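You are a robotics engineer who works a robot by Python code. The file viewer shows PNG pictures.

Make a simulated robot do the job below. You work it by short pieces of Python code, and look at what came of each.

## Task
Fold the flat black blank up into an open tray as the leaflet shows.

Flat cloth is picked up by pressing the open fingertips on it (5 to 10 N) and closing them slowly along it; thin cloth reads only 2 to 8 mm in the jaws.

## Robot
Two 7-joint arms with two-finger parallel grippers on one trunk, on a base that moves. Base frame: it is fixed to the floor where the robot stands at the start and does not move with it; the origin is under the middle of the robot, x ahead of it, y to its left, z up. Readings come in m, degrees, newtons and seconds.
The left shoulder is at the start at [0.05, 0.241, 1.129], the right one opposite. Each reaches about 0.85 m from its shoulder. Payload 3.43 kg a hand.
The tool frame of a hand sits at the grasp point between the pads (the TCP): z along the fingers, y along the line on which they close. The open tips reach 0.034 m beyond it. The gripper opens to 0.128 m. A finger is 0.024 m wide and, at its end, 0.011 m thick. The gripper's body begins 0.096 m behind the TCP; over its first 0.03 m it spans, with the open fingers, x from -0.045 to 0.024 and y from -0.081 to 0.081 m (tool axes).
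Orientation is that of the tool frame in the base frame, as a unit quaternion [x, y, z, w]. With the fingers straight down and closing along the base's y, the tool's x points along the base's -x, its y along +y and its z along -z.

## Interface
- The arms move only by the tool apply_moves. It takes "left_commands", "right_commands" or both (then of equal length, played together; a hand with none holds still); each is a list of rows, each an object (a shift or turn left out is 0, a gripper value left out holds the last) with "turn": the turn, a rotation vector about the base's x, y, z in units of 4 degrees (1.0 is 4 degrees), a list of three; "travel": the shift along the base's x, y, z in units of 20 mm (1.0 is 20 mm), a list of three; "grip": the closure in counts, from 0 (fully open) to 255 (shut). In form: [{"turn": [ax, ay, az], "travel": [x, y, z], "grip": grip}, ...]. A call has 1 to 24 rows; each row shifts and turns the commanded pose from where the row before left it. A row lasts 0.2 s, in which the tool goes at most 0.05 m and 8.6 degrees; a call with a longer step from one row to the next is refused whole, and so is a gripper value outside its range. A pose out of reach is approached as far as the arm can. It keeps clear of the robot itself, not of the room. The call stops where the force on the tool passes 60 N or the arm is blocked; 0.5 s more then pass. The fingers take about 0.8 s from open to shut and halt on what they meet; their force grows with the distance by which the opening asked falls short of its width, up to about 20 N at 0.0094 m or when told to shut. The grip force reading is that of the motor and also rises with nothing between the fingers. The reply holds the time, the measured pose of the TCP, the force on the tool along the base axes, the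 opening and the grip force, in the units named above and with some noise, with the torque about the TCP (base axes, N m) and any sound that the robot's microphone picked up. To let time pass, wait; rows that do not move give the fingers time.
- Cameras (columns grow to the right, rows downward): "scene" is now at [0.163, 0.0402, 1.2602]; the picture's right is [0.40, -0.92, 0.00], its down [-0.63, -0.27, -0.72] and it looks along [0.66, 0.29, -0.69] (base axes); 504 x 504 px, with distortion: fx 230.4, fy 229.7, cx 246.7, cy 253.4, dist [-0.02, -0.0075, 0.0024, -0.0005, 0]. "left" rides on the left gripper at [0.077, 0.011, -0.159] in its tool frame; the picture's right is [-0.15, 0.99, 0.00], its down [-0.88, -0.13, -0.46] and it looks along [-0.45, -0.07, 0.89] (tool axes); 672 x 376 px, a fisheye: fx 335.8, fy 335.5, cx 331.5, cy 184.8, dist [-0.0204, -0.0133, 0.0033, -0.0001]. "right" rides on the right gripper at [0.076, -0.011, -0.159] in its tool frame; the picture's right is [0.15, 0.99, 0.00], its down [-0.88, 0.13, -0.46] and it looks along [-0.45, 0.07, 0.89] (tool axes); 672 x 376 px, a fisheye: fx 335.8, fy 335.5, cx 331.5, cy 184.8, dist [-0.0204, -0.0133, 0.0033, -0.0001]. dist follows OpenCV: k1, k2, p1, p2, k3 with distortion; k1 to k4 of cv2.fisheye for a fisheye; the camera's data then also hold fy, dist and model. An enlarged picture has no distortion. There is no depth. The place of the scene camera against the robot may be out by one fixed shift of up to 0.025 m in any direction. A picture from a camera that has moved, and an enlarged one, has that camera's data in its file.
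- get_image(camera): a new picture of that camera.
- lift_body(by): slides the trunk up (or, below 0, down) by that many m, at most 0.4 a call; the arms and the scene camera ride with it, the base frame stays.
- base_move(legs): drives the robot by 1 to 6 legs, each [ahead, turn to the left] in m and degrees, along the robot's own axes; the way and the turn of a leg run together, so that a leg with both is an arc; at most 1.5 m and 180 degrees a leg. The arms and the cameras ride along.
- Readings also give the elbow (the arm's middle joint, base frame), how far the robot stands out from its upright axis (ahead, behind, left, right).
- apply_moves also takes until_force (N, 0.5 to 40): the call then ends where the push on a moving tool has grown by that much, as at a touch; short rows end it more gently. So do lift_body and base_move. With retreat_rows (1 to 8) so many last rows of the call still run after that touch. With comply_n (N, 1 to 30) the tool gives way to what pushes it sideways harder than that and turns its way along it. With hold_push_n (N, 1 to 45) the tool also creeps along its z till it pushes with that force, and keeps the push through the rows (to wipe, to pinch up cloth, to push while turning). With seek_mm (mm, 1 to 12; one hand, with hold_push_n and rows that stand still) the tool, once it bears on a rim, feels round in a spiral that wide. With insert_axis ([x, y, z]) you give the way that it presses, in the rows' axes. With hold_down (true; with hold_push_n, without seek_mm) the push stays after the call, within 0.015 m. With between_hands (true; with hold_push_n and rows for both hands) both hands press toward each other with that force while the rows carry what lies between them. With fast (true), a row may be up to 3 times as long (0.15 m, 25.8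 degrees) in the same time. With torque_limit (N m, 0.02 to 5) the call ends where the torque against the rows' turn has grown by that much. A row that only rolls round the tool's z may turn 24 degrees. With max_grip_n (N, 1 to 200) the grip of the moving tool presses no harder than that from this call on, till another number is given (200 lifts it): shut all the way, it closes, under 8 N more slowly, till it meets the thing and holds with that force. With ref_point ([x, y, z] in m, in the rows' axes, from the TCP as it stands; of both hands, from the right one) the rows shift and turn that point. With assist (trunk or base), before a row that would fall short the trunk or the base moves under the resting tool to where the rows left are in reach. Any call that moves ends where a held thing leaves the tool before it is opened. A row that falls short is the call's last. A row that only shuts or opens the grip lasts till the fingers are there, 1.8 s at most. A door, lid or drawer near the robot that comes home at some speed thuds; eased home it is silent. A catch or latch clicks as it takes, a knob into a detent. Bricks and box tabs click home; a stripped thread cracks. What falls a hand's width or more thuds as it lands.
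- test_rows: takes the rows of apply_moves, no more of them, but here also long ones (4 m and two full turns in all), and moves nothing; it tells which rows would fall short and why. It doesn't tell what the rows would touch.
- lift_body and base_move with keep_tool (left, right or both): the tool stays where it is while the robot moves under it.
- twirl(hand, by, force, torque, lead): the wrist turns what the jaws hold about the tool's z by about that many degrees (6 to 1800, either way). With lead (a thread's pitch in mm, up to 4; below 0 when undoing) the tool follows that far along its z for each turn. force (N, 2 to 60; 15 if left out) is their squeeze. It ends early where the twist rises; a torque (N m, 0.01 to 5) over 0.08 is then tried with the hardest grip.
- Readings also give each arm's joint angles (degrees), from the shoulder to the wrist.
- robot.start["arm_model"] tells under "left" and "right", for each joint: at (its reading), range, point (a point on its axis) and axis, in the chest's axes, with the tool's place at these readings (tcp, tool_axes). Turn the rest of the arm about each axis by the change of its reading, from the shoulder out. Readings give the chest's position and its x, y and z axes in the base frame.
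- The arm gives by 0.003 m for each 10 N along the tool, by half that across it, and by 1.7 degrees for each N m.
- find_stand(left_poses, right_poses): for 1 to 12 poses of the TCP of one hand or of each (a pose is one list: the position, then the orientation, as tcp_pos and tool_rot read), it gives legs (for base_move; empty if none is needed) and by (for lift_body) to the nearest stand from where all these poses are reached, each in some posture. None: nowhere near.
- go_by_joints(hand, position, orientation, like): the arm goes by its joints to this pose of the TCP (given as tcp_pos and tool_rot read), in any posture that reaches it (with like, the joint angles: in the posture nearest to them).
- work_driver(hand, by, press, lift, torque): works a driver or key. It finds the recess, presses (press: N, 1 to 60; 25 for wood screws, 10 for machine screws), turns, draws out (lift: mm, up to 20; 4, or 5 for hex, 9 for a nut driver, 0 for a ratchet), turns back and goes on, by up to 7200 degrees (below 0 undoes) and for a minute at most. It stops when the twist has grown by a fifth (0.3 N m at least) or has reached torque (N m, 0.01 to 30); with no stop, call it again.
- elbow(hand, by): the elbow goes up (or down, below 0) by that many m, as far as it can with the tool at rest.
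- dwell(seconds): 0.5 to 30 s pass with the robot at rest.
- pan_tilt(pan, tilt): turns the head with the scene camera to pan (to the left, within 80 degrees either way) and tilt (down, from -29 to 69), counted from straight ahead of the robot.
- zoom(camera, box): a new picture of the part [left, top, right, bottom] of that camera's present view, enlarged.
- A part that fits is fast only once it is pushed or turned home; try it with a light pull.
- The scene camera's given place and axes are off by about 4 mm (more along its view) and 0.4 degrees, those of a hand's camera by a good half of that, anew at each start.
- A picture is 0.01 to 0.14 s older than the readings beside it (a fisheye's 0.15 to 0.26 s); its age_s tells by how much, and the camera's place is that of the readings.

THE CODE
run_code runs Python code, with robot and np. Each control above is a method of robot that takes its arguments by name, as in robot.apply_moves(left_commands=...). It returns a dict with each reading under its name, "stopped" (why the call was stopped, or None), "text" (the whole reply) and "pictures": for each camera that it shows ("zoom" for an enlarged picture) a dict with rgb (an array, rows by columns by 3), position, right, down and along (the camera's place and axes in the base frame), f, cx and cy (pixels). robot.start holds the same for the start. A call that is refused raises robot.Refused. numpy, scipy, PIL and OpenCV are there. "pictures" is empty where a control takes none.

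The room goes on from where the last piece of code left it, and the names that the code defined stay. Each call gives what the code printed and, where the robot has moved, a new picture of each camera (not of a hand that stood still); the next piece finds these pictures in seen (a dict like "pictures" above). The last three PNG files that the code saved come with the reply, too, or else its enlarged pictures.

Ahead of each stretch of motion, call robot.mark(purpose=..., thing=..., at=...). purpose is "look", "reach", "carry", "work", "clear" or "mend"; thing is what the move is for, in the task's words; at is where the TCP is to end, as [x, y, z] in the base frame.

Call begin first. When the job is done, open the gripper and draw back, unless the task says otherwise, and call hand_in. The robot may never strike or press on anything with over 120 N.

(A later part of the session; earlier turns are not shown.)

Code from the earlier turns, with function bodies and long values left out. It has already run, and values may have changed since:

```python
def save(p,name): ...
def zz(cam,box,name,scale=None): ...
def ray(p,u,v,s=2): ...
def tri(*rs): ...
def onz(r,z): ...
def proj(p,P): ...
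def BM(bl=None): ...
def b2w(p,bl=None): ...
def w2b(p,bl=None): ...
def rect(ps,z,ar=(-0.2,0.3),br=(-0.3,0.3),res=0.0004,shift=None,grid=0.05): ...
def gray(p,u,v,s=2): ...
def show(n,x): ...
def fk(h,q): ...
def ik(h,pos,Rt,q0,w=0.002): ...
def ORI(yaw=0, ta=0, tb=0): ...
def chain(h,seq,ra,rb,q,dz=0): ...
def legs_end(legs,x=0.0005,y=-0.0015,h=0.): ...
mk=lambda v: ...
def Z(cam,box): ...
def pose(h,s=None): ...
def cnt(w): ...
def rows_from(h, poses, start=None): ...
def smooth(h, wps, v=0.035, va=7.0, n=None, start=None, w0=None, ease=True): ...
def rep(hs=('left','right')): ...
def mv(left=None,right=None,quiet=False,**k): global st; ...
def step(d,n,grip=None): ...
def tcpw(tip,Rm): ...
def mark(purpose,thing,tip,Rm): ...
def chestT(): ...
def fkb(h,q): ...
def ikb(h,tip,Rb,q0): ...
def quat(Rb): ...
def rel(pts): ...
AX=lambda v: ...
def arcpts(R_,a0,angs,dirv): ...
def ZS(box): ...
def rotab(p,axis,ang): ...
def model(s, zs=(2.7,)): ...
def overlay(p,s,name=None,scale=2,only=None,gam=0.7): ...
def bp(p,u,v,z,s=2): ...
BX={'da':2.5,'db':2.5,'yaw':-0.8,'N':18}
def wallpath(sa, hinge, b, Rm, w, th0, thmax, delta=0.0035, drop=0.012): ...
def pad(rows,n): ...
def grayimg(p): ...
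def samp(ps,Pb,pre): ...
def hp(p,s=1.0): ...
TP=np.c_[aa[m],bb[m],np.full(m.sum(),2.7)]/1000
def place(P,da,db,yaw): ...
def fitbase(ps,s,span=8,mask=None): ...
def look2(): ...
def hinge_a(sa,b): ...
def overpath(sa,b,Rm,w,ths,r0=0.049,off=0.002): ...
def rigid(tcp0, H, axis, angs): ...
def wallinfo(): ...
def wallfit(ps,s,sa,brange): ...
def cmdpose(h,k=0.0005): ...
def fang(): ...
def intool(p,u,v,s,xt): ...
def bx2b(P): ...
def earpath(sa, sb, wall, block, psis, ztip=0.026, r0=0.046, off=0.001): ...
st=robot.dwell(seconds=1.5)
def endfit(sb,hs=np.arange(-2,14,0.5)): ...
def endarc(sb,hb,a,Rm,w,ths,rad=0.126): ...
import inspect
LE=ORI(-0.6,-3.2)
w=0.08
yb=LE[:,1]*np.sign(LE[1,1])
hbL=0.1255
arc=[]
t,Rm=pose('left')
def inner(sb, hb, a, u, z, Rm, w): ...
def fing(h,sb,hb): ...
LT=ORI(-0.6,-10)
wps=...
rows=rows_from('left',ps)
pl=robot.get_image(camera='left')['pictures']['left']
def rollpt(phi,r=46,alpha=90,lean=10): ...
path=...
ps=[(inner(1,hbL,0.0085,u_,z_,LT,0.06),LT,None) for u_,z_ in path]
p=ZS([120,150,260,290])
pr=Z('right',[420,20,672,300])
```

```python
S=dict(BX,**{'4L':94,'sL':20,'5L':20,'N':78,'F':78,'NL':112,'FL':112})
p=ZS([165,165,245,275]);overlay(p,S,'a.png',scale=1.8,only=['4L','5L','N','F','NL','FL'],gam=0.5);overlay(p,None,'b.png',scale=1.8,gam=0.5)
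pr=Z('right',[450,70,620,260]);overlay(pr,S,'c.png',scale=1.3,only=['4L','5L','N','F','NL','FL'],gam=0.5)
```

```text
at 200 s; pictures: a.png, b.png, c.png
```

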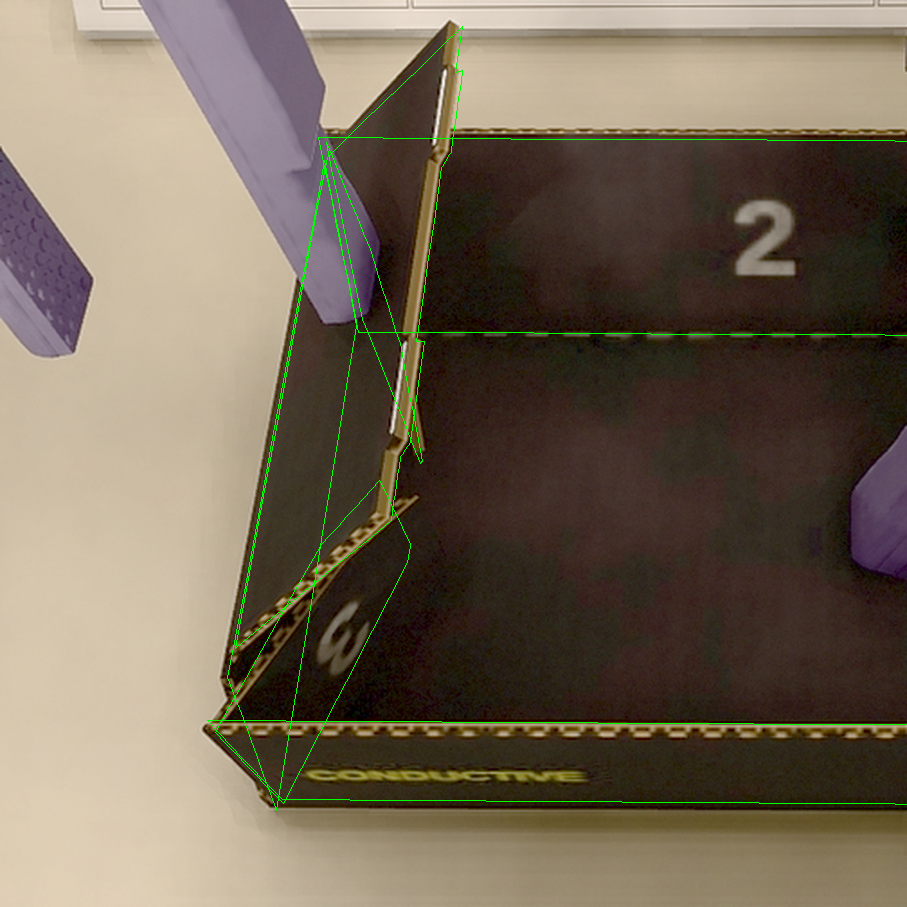

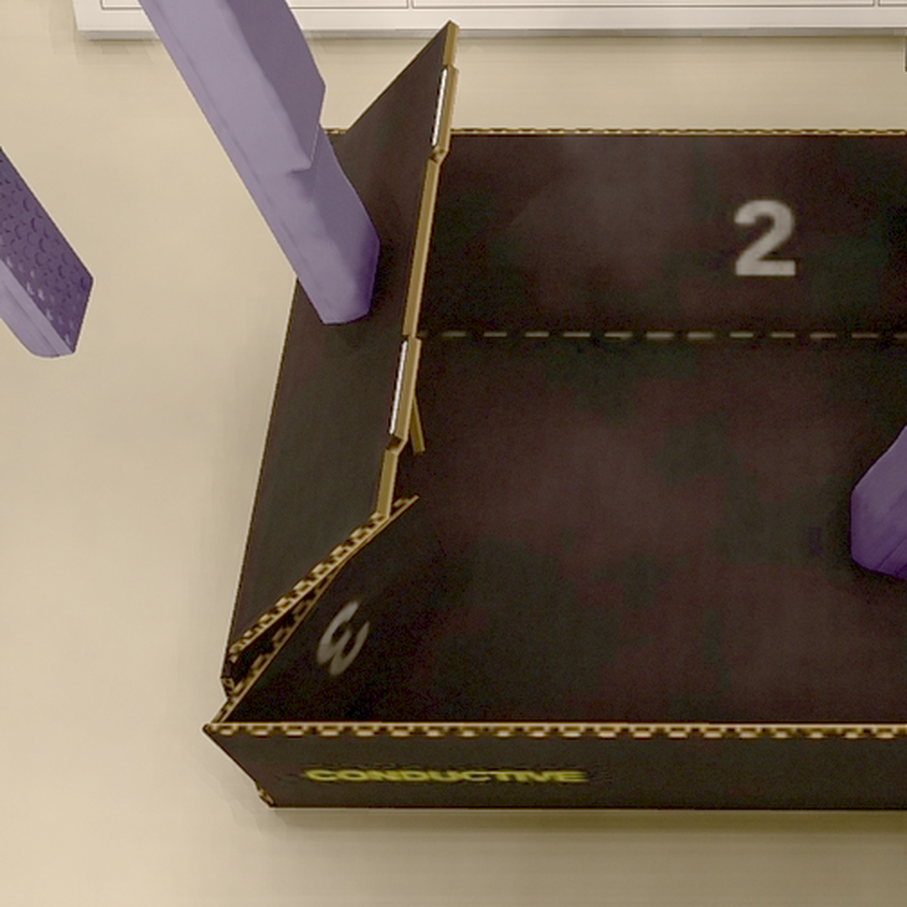

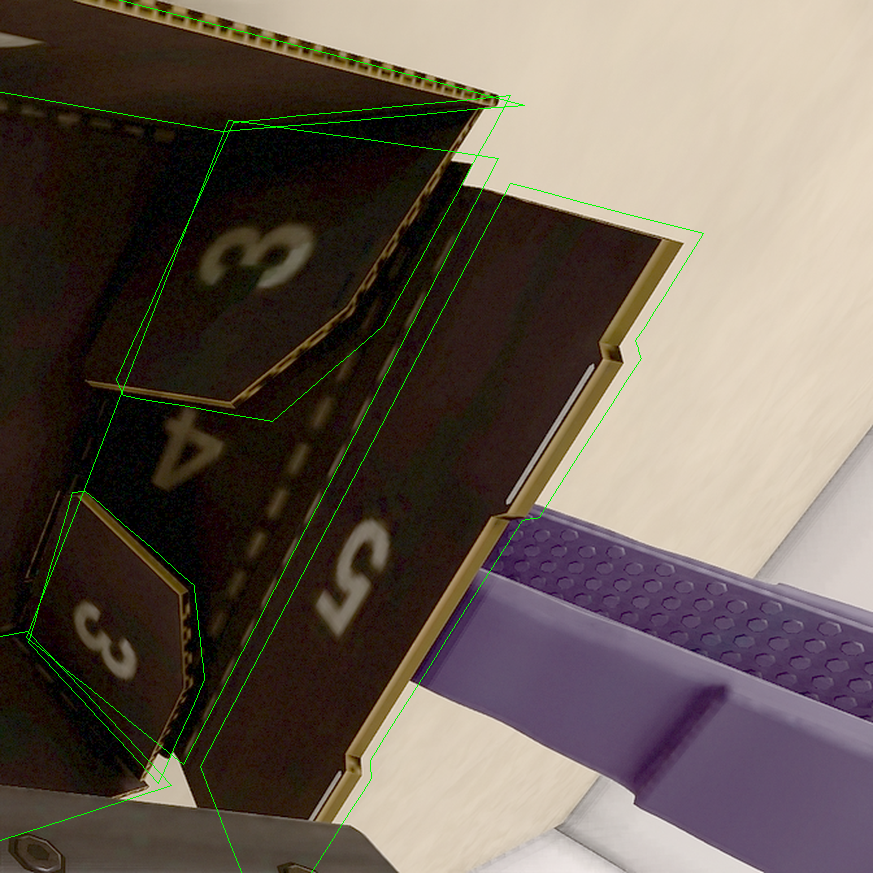

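```python
seq=[(54,42,91,0.06),(63,41,90.5,0.06),(72,40,90,0.06),(81,39,89,0.06),(90,38.5,89,0.058),(98,38.5,89,0.054),(105,38.5,89,0.050)]
ps=[]
for f,r_,al,ww in seq:
    u_,z_=rollpt(f,r_,al);print(f,round(u_,1),round(z_,1),'outer',round(u_-ww*985,1),round(z_-ww*174,1))
    ps.append((inner(1,hbL,0.0085,u_,z_,LT,ww),LT,ww))
mv(left=rows_from('left',ps,start=cmdpose('left',0.0005)));fing('left',1,hbL)
S=dict(BX,**{'4L':89,'sL':53,'5L':53,'N':85,'F':85,'NL':100,'FL':100})
p=ZS([165,175,255,275]);overlay(p,S,'a.png',scale=1.8,only=['4L','5L','N','F','NL','FL'],gam=0.5)
pr=Z('right',[450,70,620,260]);overlay(pr,None,'c.png',scale=1.3,gam=0.5)
```

```text
54 30.2 94.5 outer -28.9 84.0
63 33.4 88.7 outer -25.7 78.2
72 35.6 82.5 outer -23.5 72.1
81 41.4 77.1 outer -17.7 66.6
90 41.9 70.7 outer -15.3 60.6
98 42.0 65.0 outer -11.2 55.6
105 41.4 60.0 outer -7.8 51.3
left tip [  8.6 107.4  65.4] z-ax [ 0.003 -0.193 -0.981] y-ax [ 0.016  0.981 -0.193] F [-4.1  3.3 18. ] T [-0.46  0.19 -0.22] w 0.0495 gf 0.2
clock: 202.1 | left_joint angles: [83.0, 40.2, -78.9, 101.9, 91.6, -87.8, 60.5] | right_still pressing with: 24 | right_joint angles: [75.2, 33.4, -83.8, 98.7, -90.6, 66.3, -117.6] | left joints allow a turn about the tool's z of: [230.0, -110.0] | stopped: None
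inner pad u,z [42.4 70.2] outer pad u,z [-6.2 60.7] a 8.6
at 202 s; pictures: scene, left, a.png, c.png
```

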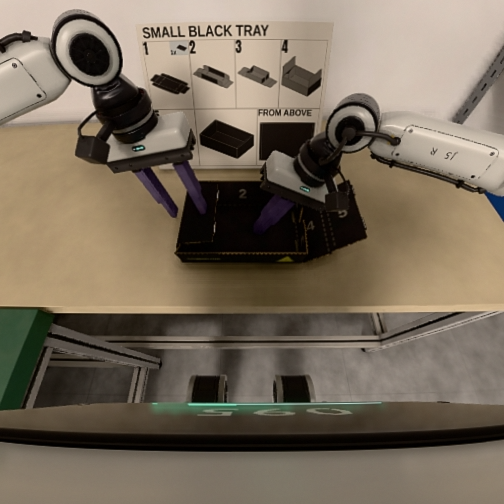

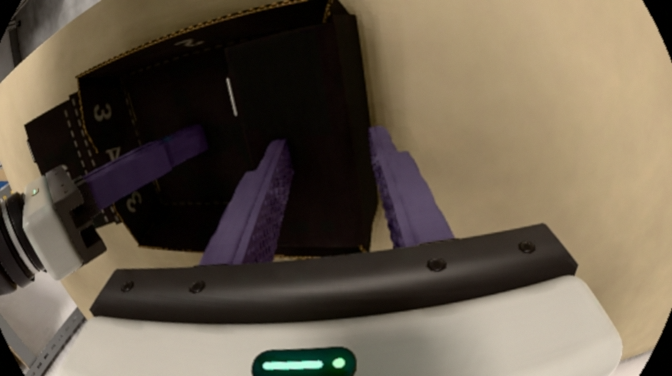

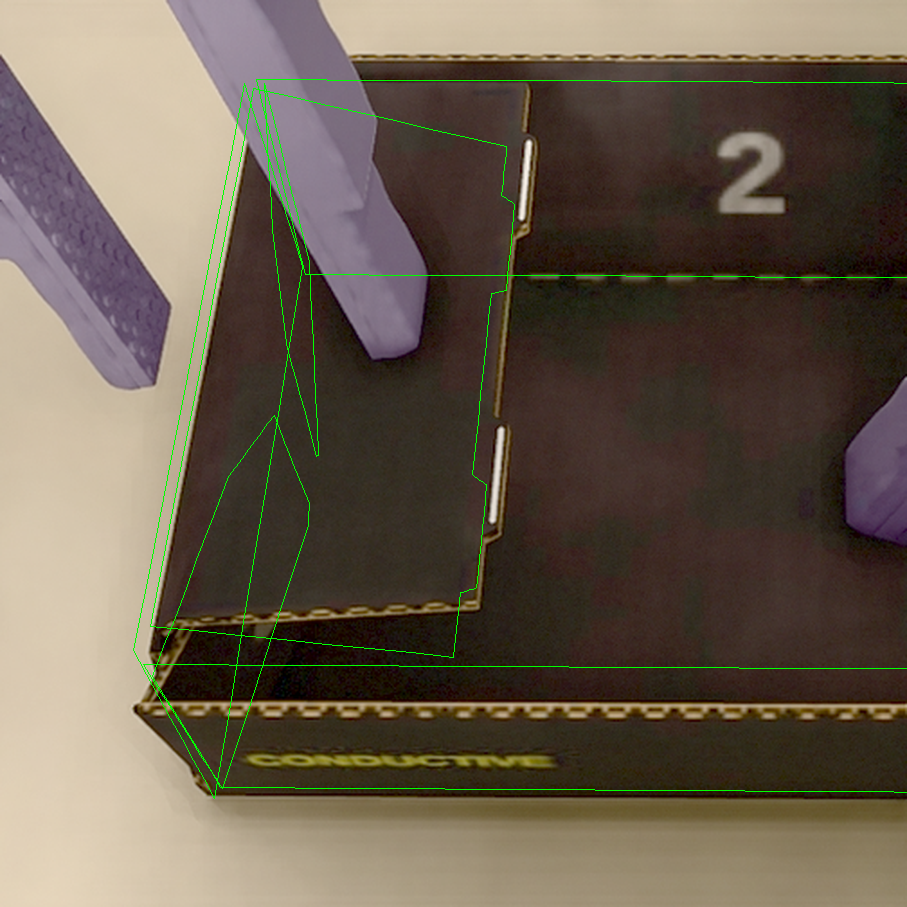

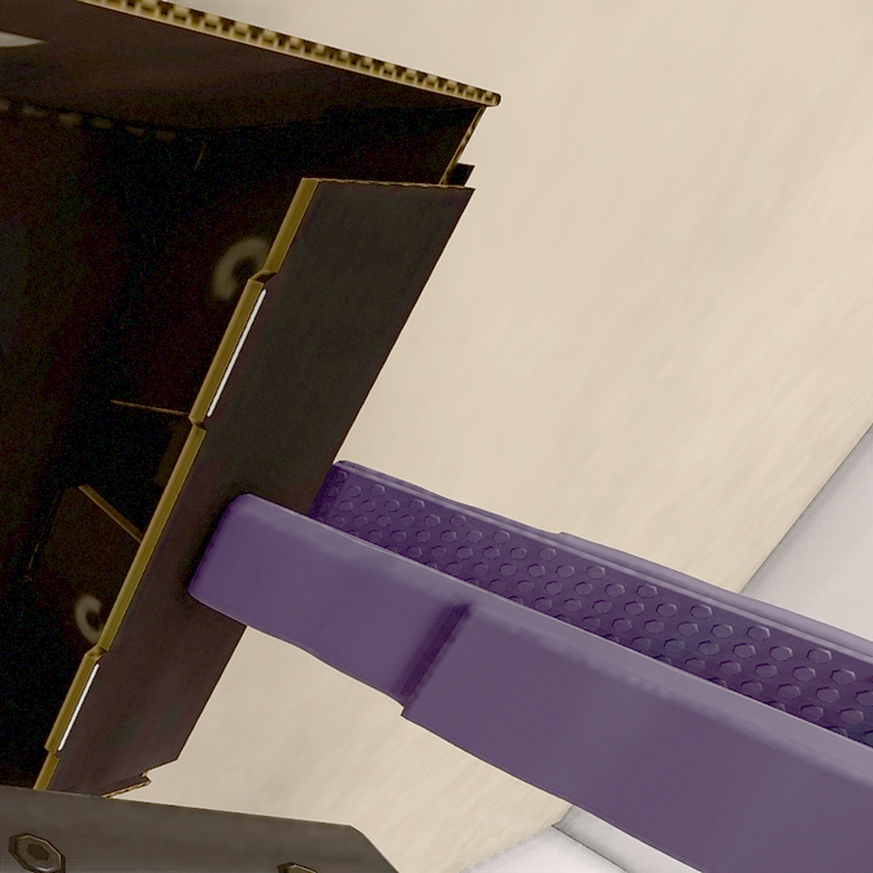

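```python
mv(left=rel([[0,0.001,0.003],[0,0.003,0.005],[0,0.005,0.005],[0,0.007,0.005],[0,0.008,0.005]]));fing('left',1,hbL)
S=dict(BX,**{'4L':89,'sL':45,'5L':45,'N':85,'F':85,'NL':100,'FL':100})
p=ZS([165,175,255,275]);overlay(p,S,'a.png',scale=1.8,only=['4L','5L','N','F','NL','FL'],gam=0.5)
pr=Z('right',[450,70,620,260]);overlay(pr,None,'c.png',scale=1.3,gam=0.5)
```

```text
left tip [  8.7 112.   66.3] z-ax [ 0.002 -0.19  -0.982] y-ax [ 0.014  0.982 -0.19 ] F [-2.7 -2.7  9.4] T [-0.34  0.07 -0.06] w 0.0505 gf 1.8
clock: 203.4 | left_joint angles: [83.0, 41.1, -78.8, 102.2, 91.7, -88.0, 60.1] | right_still pressing with: 24 | right_joint angles: [75.2, 33.4, -83.8, 98.7, -90.5, 66.3, -117.6] | left joints allow a turn about the tool's z of: [230.0, -110.0] | stopped: None
inner pad u,z [38.3 71.1] outer pad u,z [-11.3  61.5] a 8.7
at 203 s; pictures: scene, left, a.png, c.png
```

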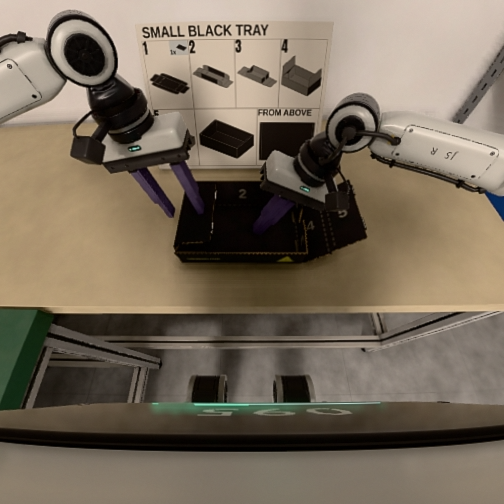

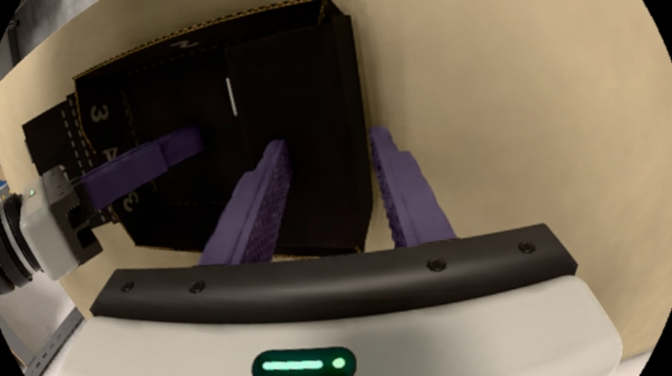

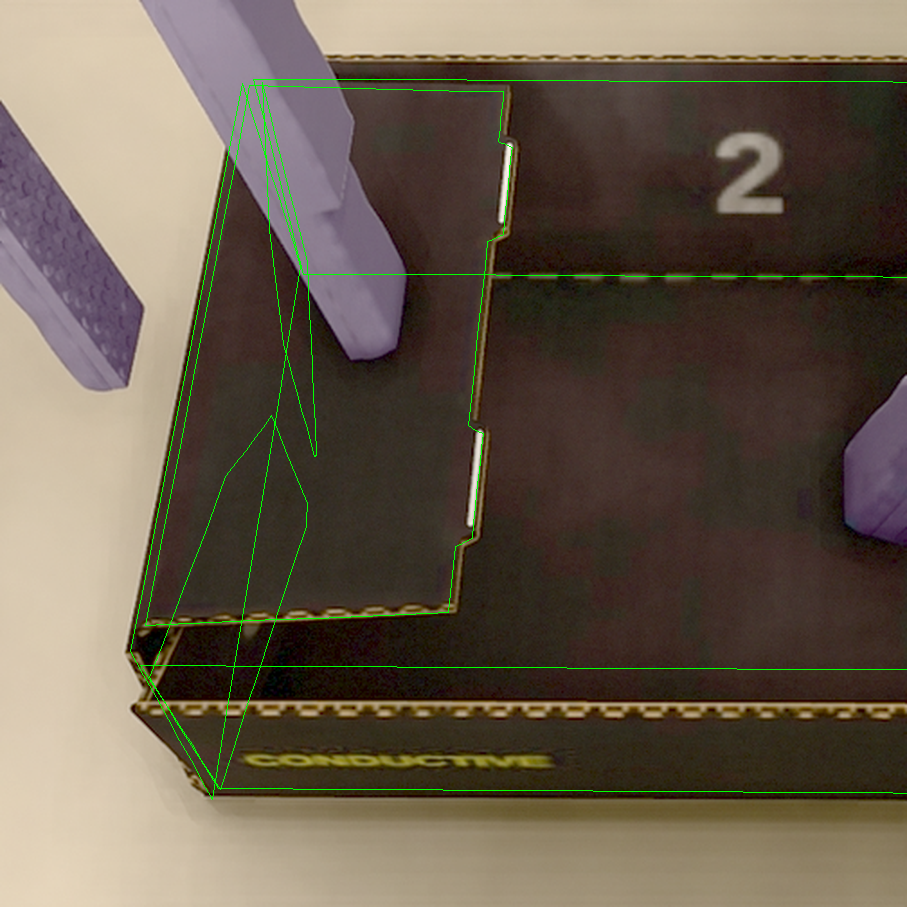

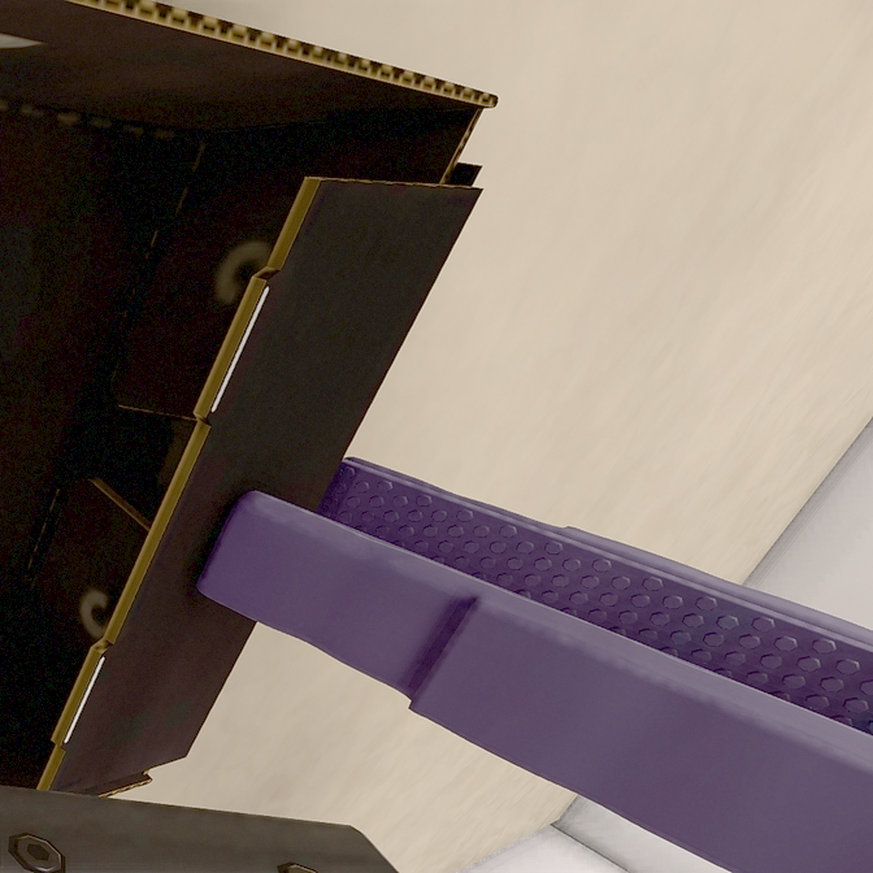

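```python
pa,pb=look2()
S=dict(BX,**{'4L':89,'sL':45,'5L':45,'N':77,'F':76,'NL':112,'FL':108})
overlay(pb,S,'a.png',scale=1.8,only=['N','F','NR','FR','4R','5R'],gam=0.5)
RV=ORI(89.4)
wps=[(np.array([0.007,-0.036,0.040]),ORI(3,24),0.0),(np.array([0.006,-0.068,0.086]),ORI(35,14),0.015),(np.array([0.005,-0.105,0.096]),ORI(74,4),0.055),(np.array([0.0045,-0.119,0.080]),RV,0.078)]
t,Rm=pose('right');start=(t-np.array([0,0,0.014]),Rm)
ps=smooth('right',wps,v=0.03,va=7.5,start=start)
rows=rows_from('right',ps,start=start);print(len(rows))
print(robot.test_rows(right_commands=rows)['text'])
for t,Rm,ww in ps: print(np.round(t*1000),round(np.degrees(np.arctan2(-Rm[0,1],Rm[1,1]))),round(ww,3))
print(cmdpose('right'))
```

```text
18
right hand would fall short: row 13, 14, 15, 16, 17, 18 (row 13: joint 7 at its end (1 is at the shoulder); short by 0.002 m and 3.0 degrees; another posture of the arm reaches the last pose; with assist the robot looks for a place from which the rows are in reach)
[  7. -32.  10.] 0 0.0
[  7. -34.  29.] 2 0.0
[  7. -37.  43.] 4 0.0
[  7. -41.  54.] 8 0.001
[  7. -47.  64.] 13 0.003
[  7. -53.  73.] 20 0.006
[  6. -60.  81.] 27 0.01
[  6. -67.  85.] 34 0.014
[  6. -73.  88.] 41 0.018
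[  6. -79.  91.] 47 0.024
[  6. -85.  93.] 53 0.03
[  5. -91.  94.] 59 0.037
[  5. -97.  95.] 65 0.044
[   5. -102.   96.] 71 0.051
[   5. -107.   96.] 76 0.058
[   5. -111.   91.] 81 0.065
[   5. -116.   86.] 86 0.072
[   4. -119.   80.] 89 0.078
(array([ 0.0075, -0.0282, -0.0066]), array([[-1.    ,  0.0069,  0.0044],
       [ 0.0081,  0.8968,  0.4423],
       [-0.0009,  0.4423, -0.8969]]))
at 203 s; pictures: scene, a.png
```

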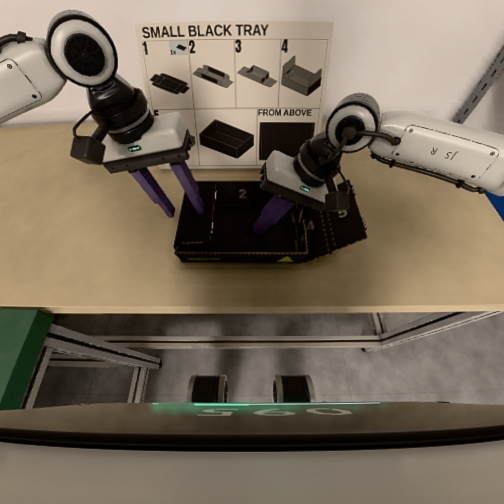

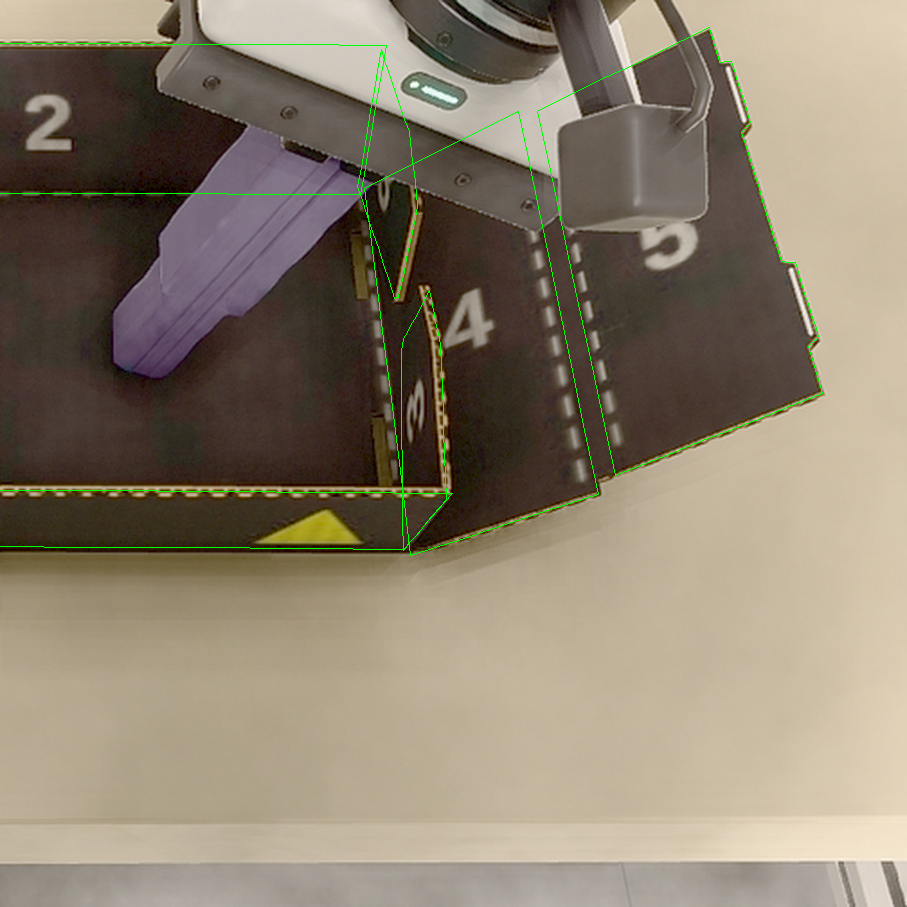

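```python
RV=ORI(-90.6)
wps=[(np.array([0.007,-0.036,0.040]),ORI(-3,24),0.0),(np.array([0.006,-0.068,0.086]),ORI(-35,14),0.015),(np.array([0.005,-0.105,0.096]),ORI(-74,4),0.055),(np.array([0.0045,-0.119,0.080]),RV,0.078)]
start=cmdpose('right')
ps=smooth('right',wps,v=0.03,va=7.5,start=start)
rows=rows_from('right',ps,start=start);print(len(rows))
print(robot.test_rows(right_commands=rows)['text'])
```

```text
18
every row is in reach
at 203 s; pictures: scene
```

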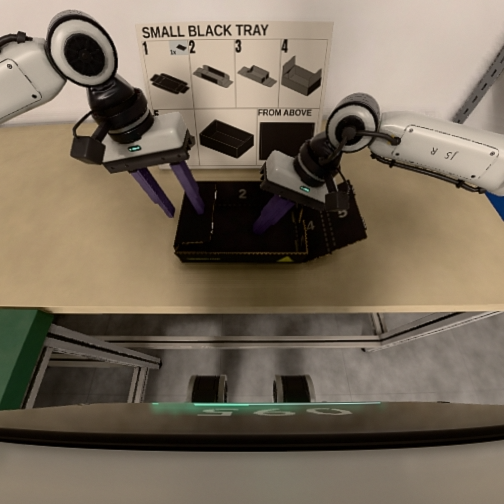

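```python
mark('reach','right-hand ears (to hold the long walls upright)',wps[-1][0],RV)
mv(right=rows);rep(['left'])
pr=robot.get_image(camera='right')['pictures']['right'];overlay(pr,S,'a.png',scale=1.5,only=['N','F','NR','FR','4R'],gam=0.5)
pb=ZS([235,175,380,320]);overlay(pb,S,'b.png',scale=1.8,only=['N','F','NR','FR','4R','5R'],gam=0.5)
```

```text
right tip [   2.9 -120.9   77.4] z-ax [-0.005  0.006 -1.   ] y-ax [ 1.    -0.019 -0.005] F [ 0.2  1.2 -1. ] T [-0.03 -0.05  0.  ] w 0.0783 gf 0.1
clock: 207.5 | left_joint angles: [83.2, 41.1, -78.8, 102.3, 91.6, -88.2, 60.3] | right_joint angles: [94.3, 29.8, -89.8, 98.8, -85.6, 91.5, -20.0] | right joints allow a turn about the tool's z of: [190.0, -150.0] | stopped: None
left tip [ 11.2 114.2  62.7] z-ax [ 0.001 -0.186 -0.982] y-ax [ 0.008  0.982 -0.186] F [-0.3 -1.2  7. ] T [-0.26  0.05 -0.02] w 0.0506 gf 1.5
clock: 207.5 | left_joint angles: [83.2, 41.1, -78.8, 102.3, 91.6, -88.2, 60.3] | right_joint angles: [94.3, 29.8, -89.8, 98.8, -85.6, 91.5, -20.0] | right joints allow a turn about the tool's z of: [190.0, -150.0] | stopped: None
at 207 s; pictures: scene, right, a.png, b.png
```

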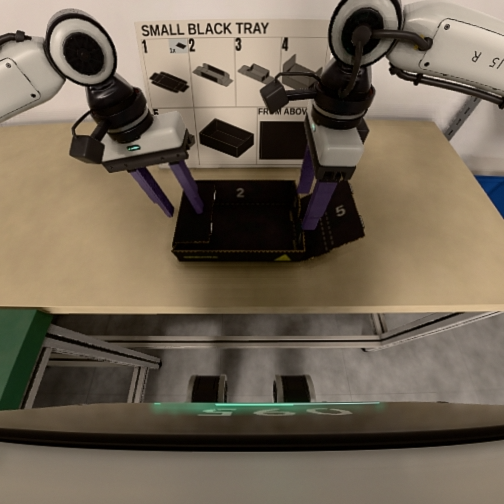

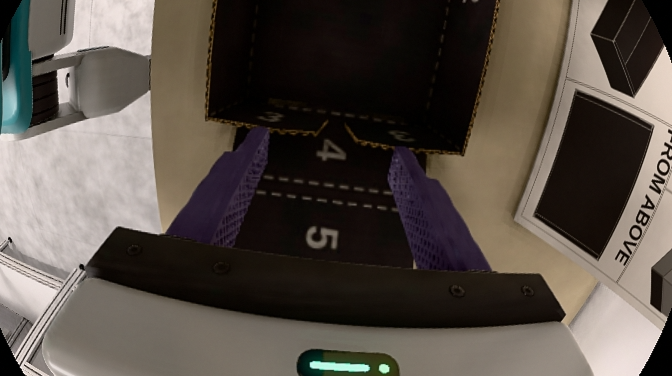

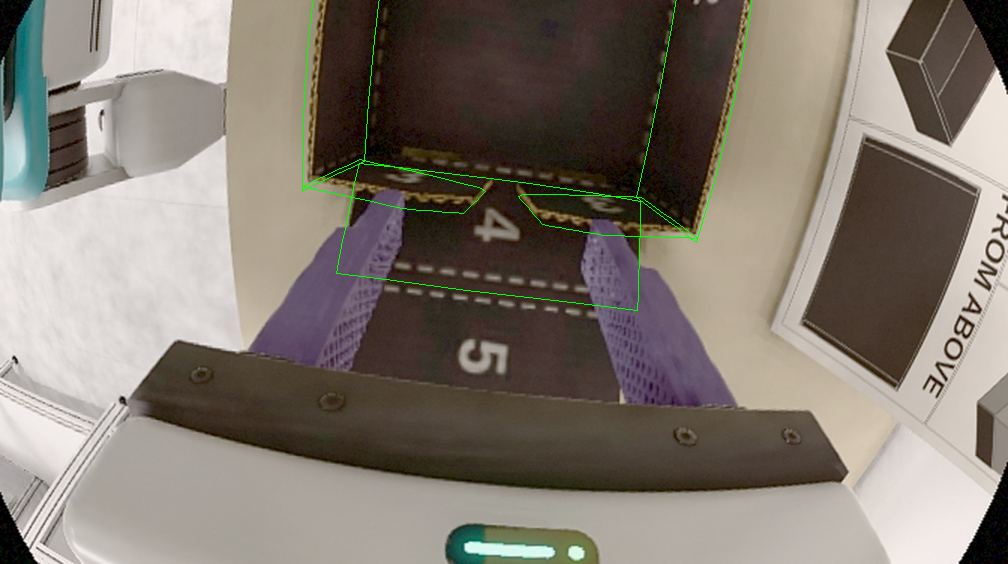

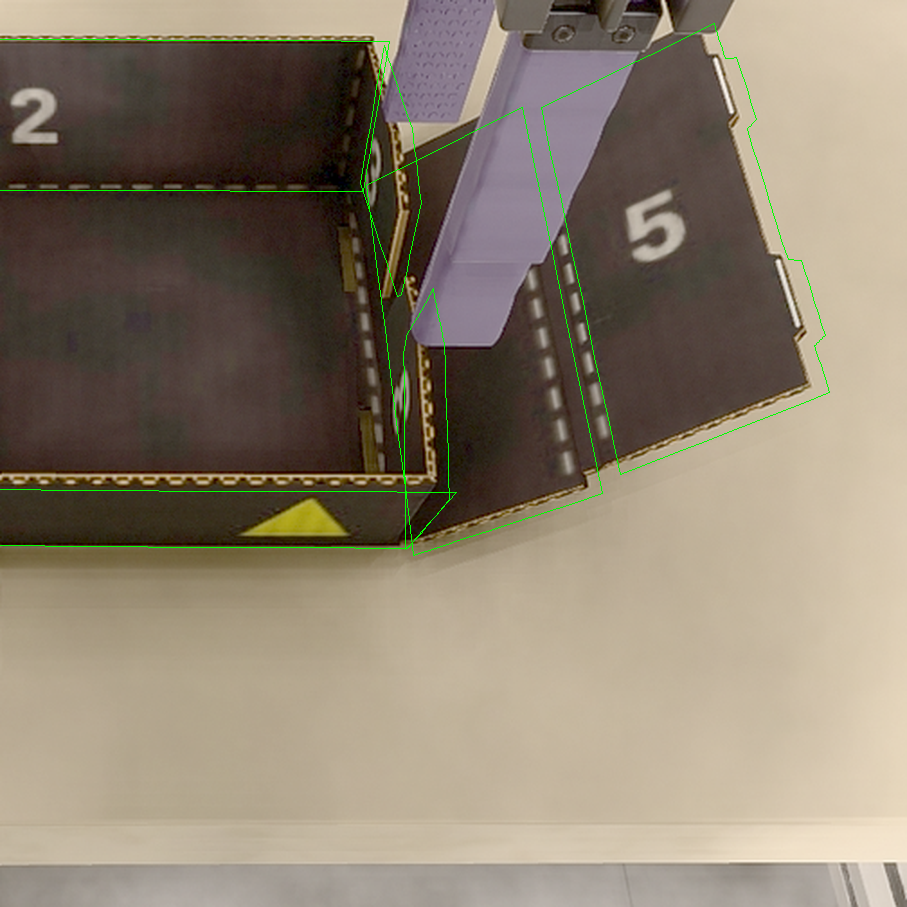

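```python
pa,pb=look2()
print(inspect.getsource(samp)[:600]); print(TP.min(0),TP.max(0))
S=dict(BX);print(fitbase([pa,pb],S,span=8,mask=lambda P:(np.abs(P[:,0])<0.07)&(P[:,1]<0.03)&(P[:,1]>-0.122)),S)
overlay(pa,None,'a.png',scale=1.8,gam=0.5)
S2=dict(BX,da=9,db=7,**{'4L':88,'sL':48,'5L':50,'N':80,'F':78,'NL':112,'FL':108})
overlay(pa,S2,'b.png',scale=1.8,gam=0.5);overlay(pb,S2,'c.png',scale=1.8,gam=0.5)
```

```text
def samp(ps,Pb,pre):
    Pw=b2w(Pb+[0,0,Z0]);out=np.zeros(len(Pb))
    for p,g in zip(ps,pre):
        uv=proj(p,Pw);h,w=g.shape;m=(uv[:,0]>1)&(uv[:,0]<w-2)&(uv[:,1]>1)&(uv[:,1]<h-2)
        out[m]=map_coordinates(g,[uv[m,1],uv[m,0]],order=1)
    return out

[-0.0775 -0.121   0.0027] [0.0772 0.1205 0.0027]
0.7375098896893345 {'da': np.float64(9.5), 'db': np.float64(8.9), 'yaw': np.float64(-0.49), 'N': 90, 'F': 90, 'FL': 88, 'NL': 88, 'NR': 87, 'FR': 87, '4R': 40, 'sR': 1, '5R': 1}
at 207 s; pictures: a.png, b.png, c.png
```

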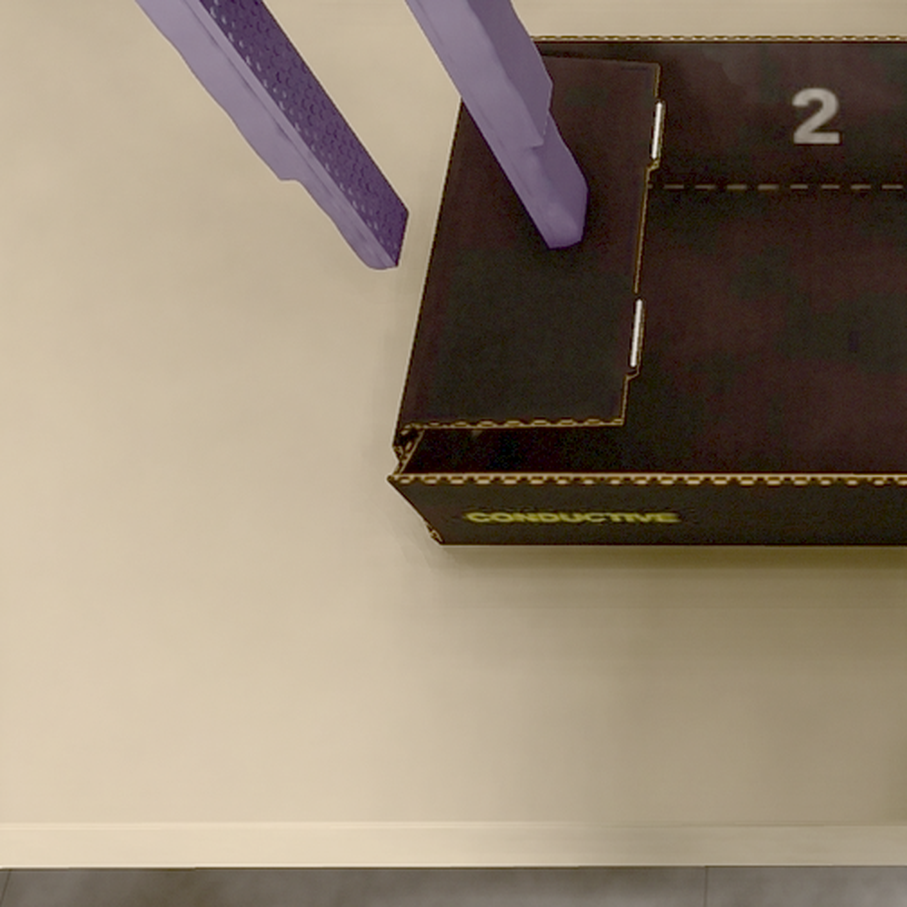

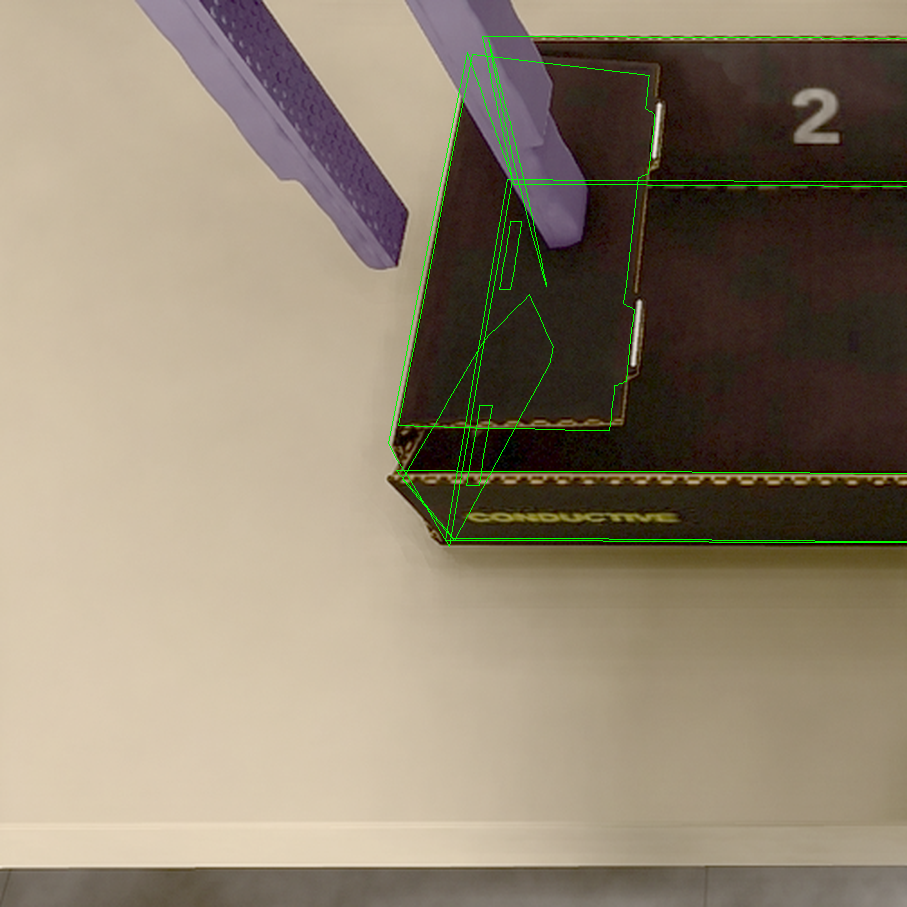

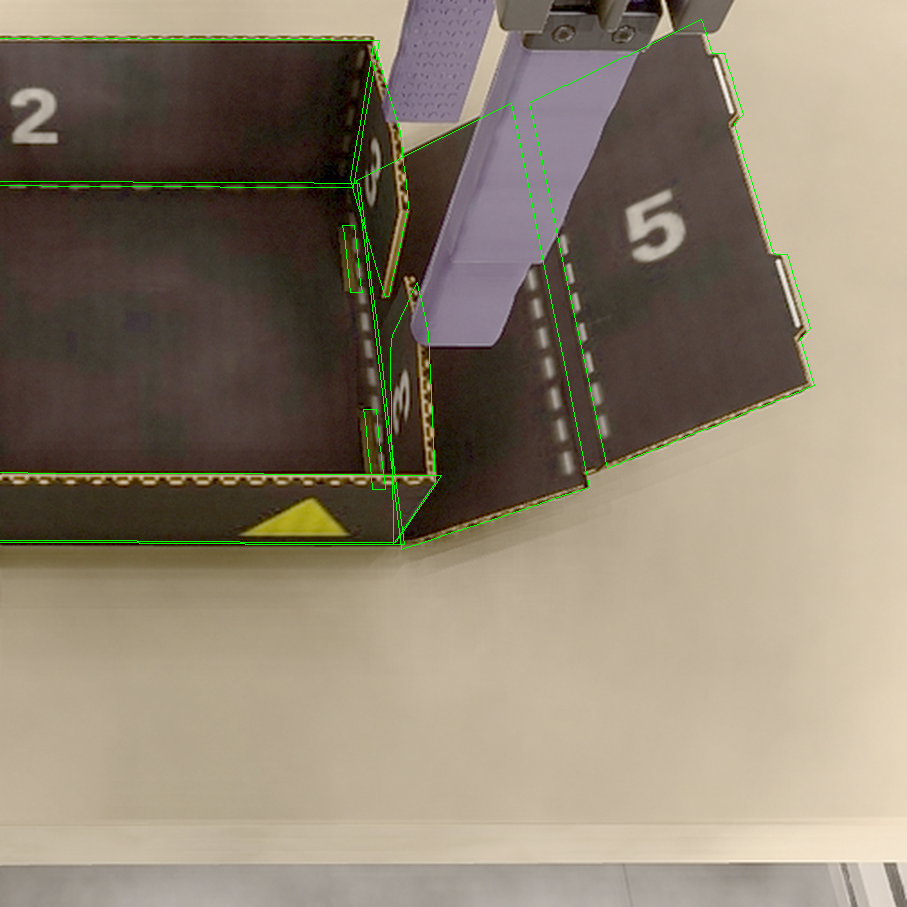

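```python
BX.update(da=9.2,db=8.6,yaw=-0.5);hbL=0.1305
seq=[(-117.5,73.5,0.075),(-115,70,0.072),(-115,67.5,0.070),(-115,65.5,0.064),(-115,63.5,0.058),(-115,61.5,0.053),(-115,59.5,0.049),(-115,58,0.047),(-115,57,0.047),(-115,57,0.047)]
ps=[(np.array([0.007,b_/1000,z_/1000]),RV,ww) for b_,z_,ww in seq]
mark('work','long walls (hold upright by their ears)',ps[-1][0],RV)
mv(right=rows_from('right',ps));rep(['left']);fing('left',1,hbL)
S=dict(BX,**{'4L':90,'sL':48,'5L':50,'N':88,'F':88,'NL':100,'FL':100})
pa,pb=look2();overlay(pa,S,'b.png',scale=1.8,gam=0.5);overlay(pb,S,'c.png',scale=1.8,gam=0.5)
```

```text
right tip [   9.3 -114.6   63.9] z-ax [ 0.01  0.01 -1.  ] y-ax [ 1.    -0.009  0.01 ] F [-1.9 -0.4 13.8] T [ 0.   -0.04  0.03] w 0.05 gf 0.0
clock: 210.5 | left_joint angles: [83.1, 41.0, -79.0, 102.2, 91.2, -88.3, 60.5] | right_joint angles: [92.9, 28.7, -90.5, 97.8, -87.5, 90.0, -20.6] | right joints allow a turn about the tool's z of: [190.0, -150.0] | stopped: None
left tip [ 11.  115.   62.5] z-ax [ 0.004 -0.179 -0.984] y-ax [ 0.009  0.984 -0.178] F [1.6 0.9 3.4] T [-0.07 -0.04  0.05] w 0.0496 gf 0.0
clock: 210.5 | left_joint angles: [83.1, 41.0, -79.0, 102.2, 91.2, -88.3, 60.5] | right_joint angles: [92.9, 28.7, -90.5, 97.8, -87.5, 90.0, -20.6] | right joints allow a turn about the tool's z of: [190.0, -150.0] | stopped: None
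inner pad u,z [39.9 67. ] outer pad u,z [-8.9 58.1] a 11.0
at 211 s; pictures: scene, right, b.png, c.png
```

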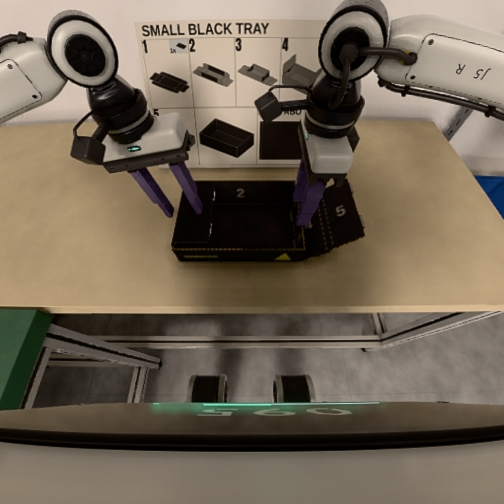

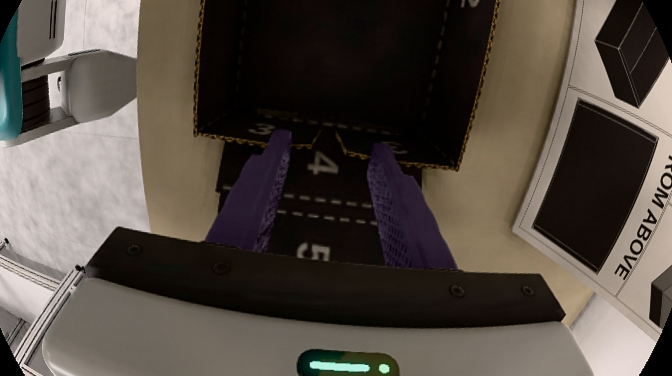

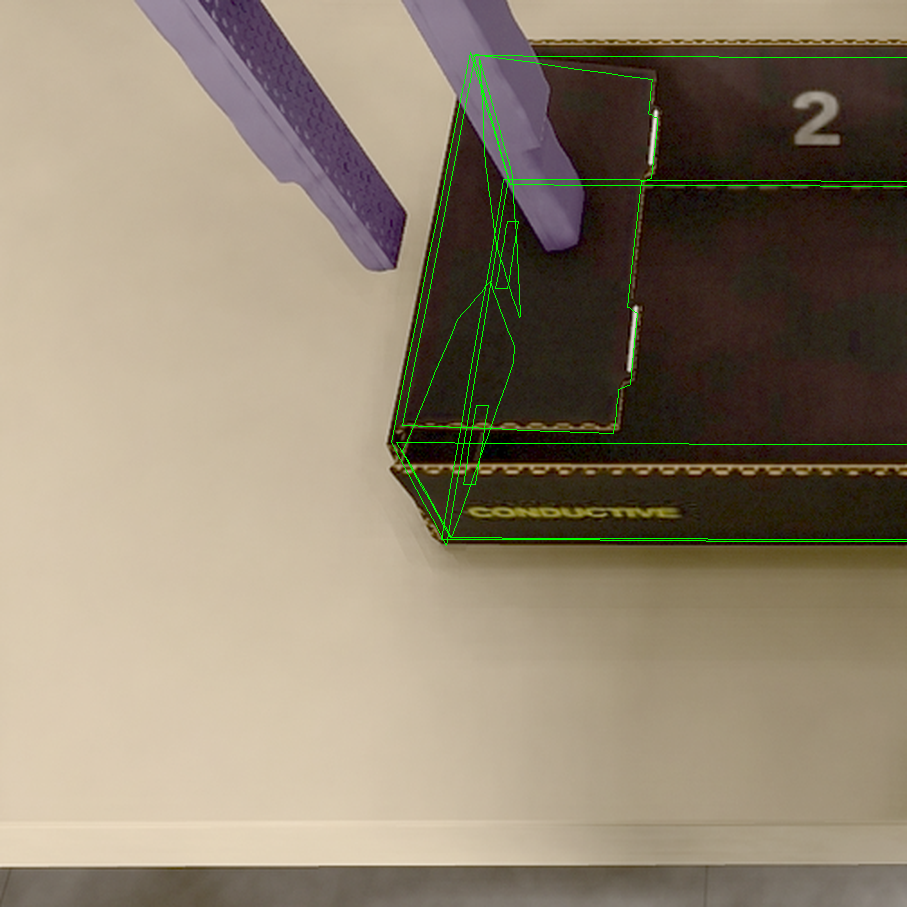

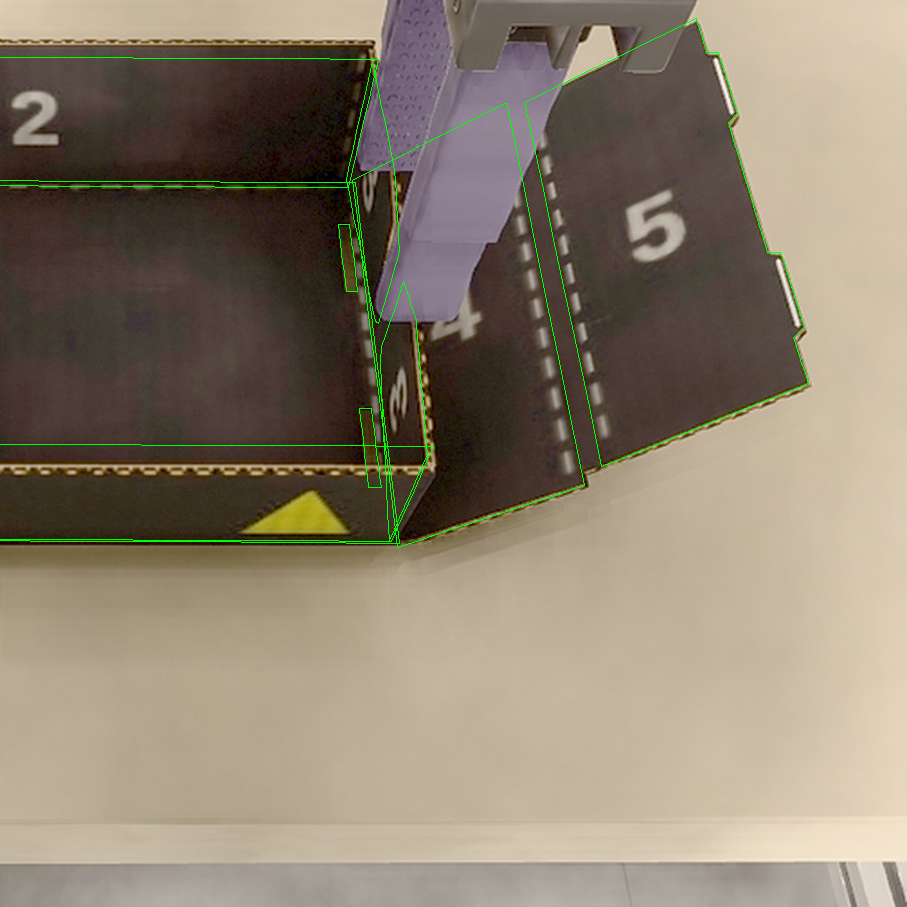

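```python
S=dict(BX,da=8.6,**{'4L':89,'sL':48,'5L':49,'N':82.5,'F':81,'NL':100,'FL':100})
pz=Z('right',[240,70,420,200]);overlay(pz,S,'a.png',scale=1.4,only=['N','F','NR','FR'],gam=0.5)
pz=Z('left',[240,0,380,100]);overlay(pz,None,'b.png',scale=1.4,gam=0.5)
pz=ZS([165,225,205,265]);overlay(pz,None,'c.png',scale=1.6,gam=0.5)
```

```text
at 211 s; pictures: a.png, b.png, c.png
```

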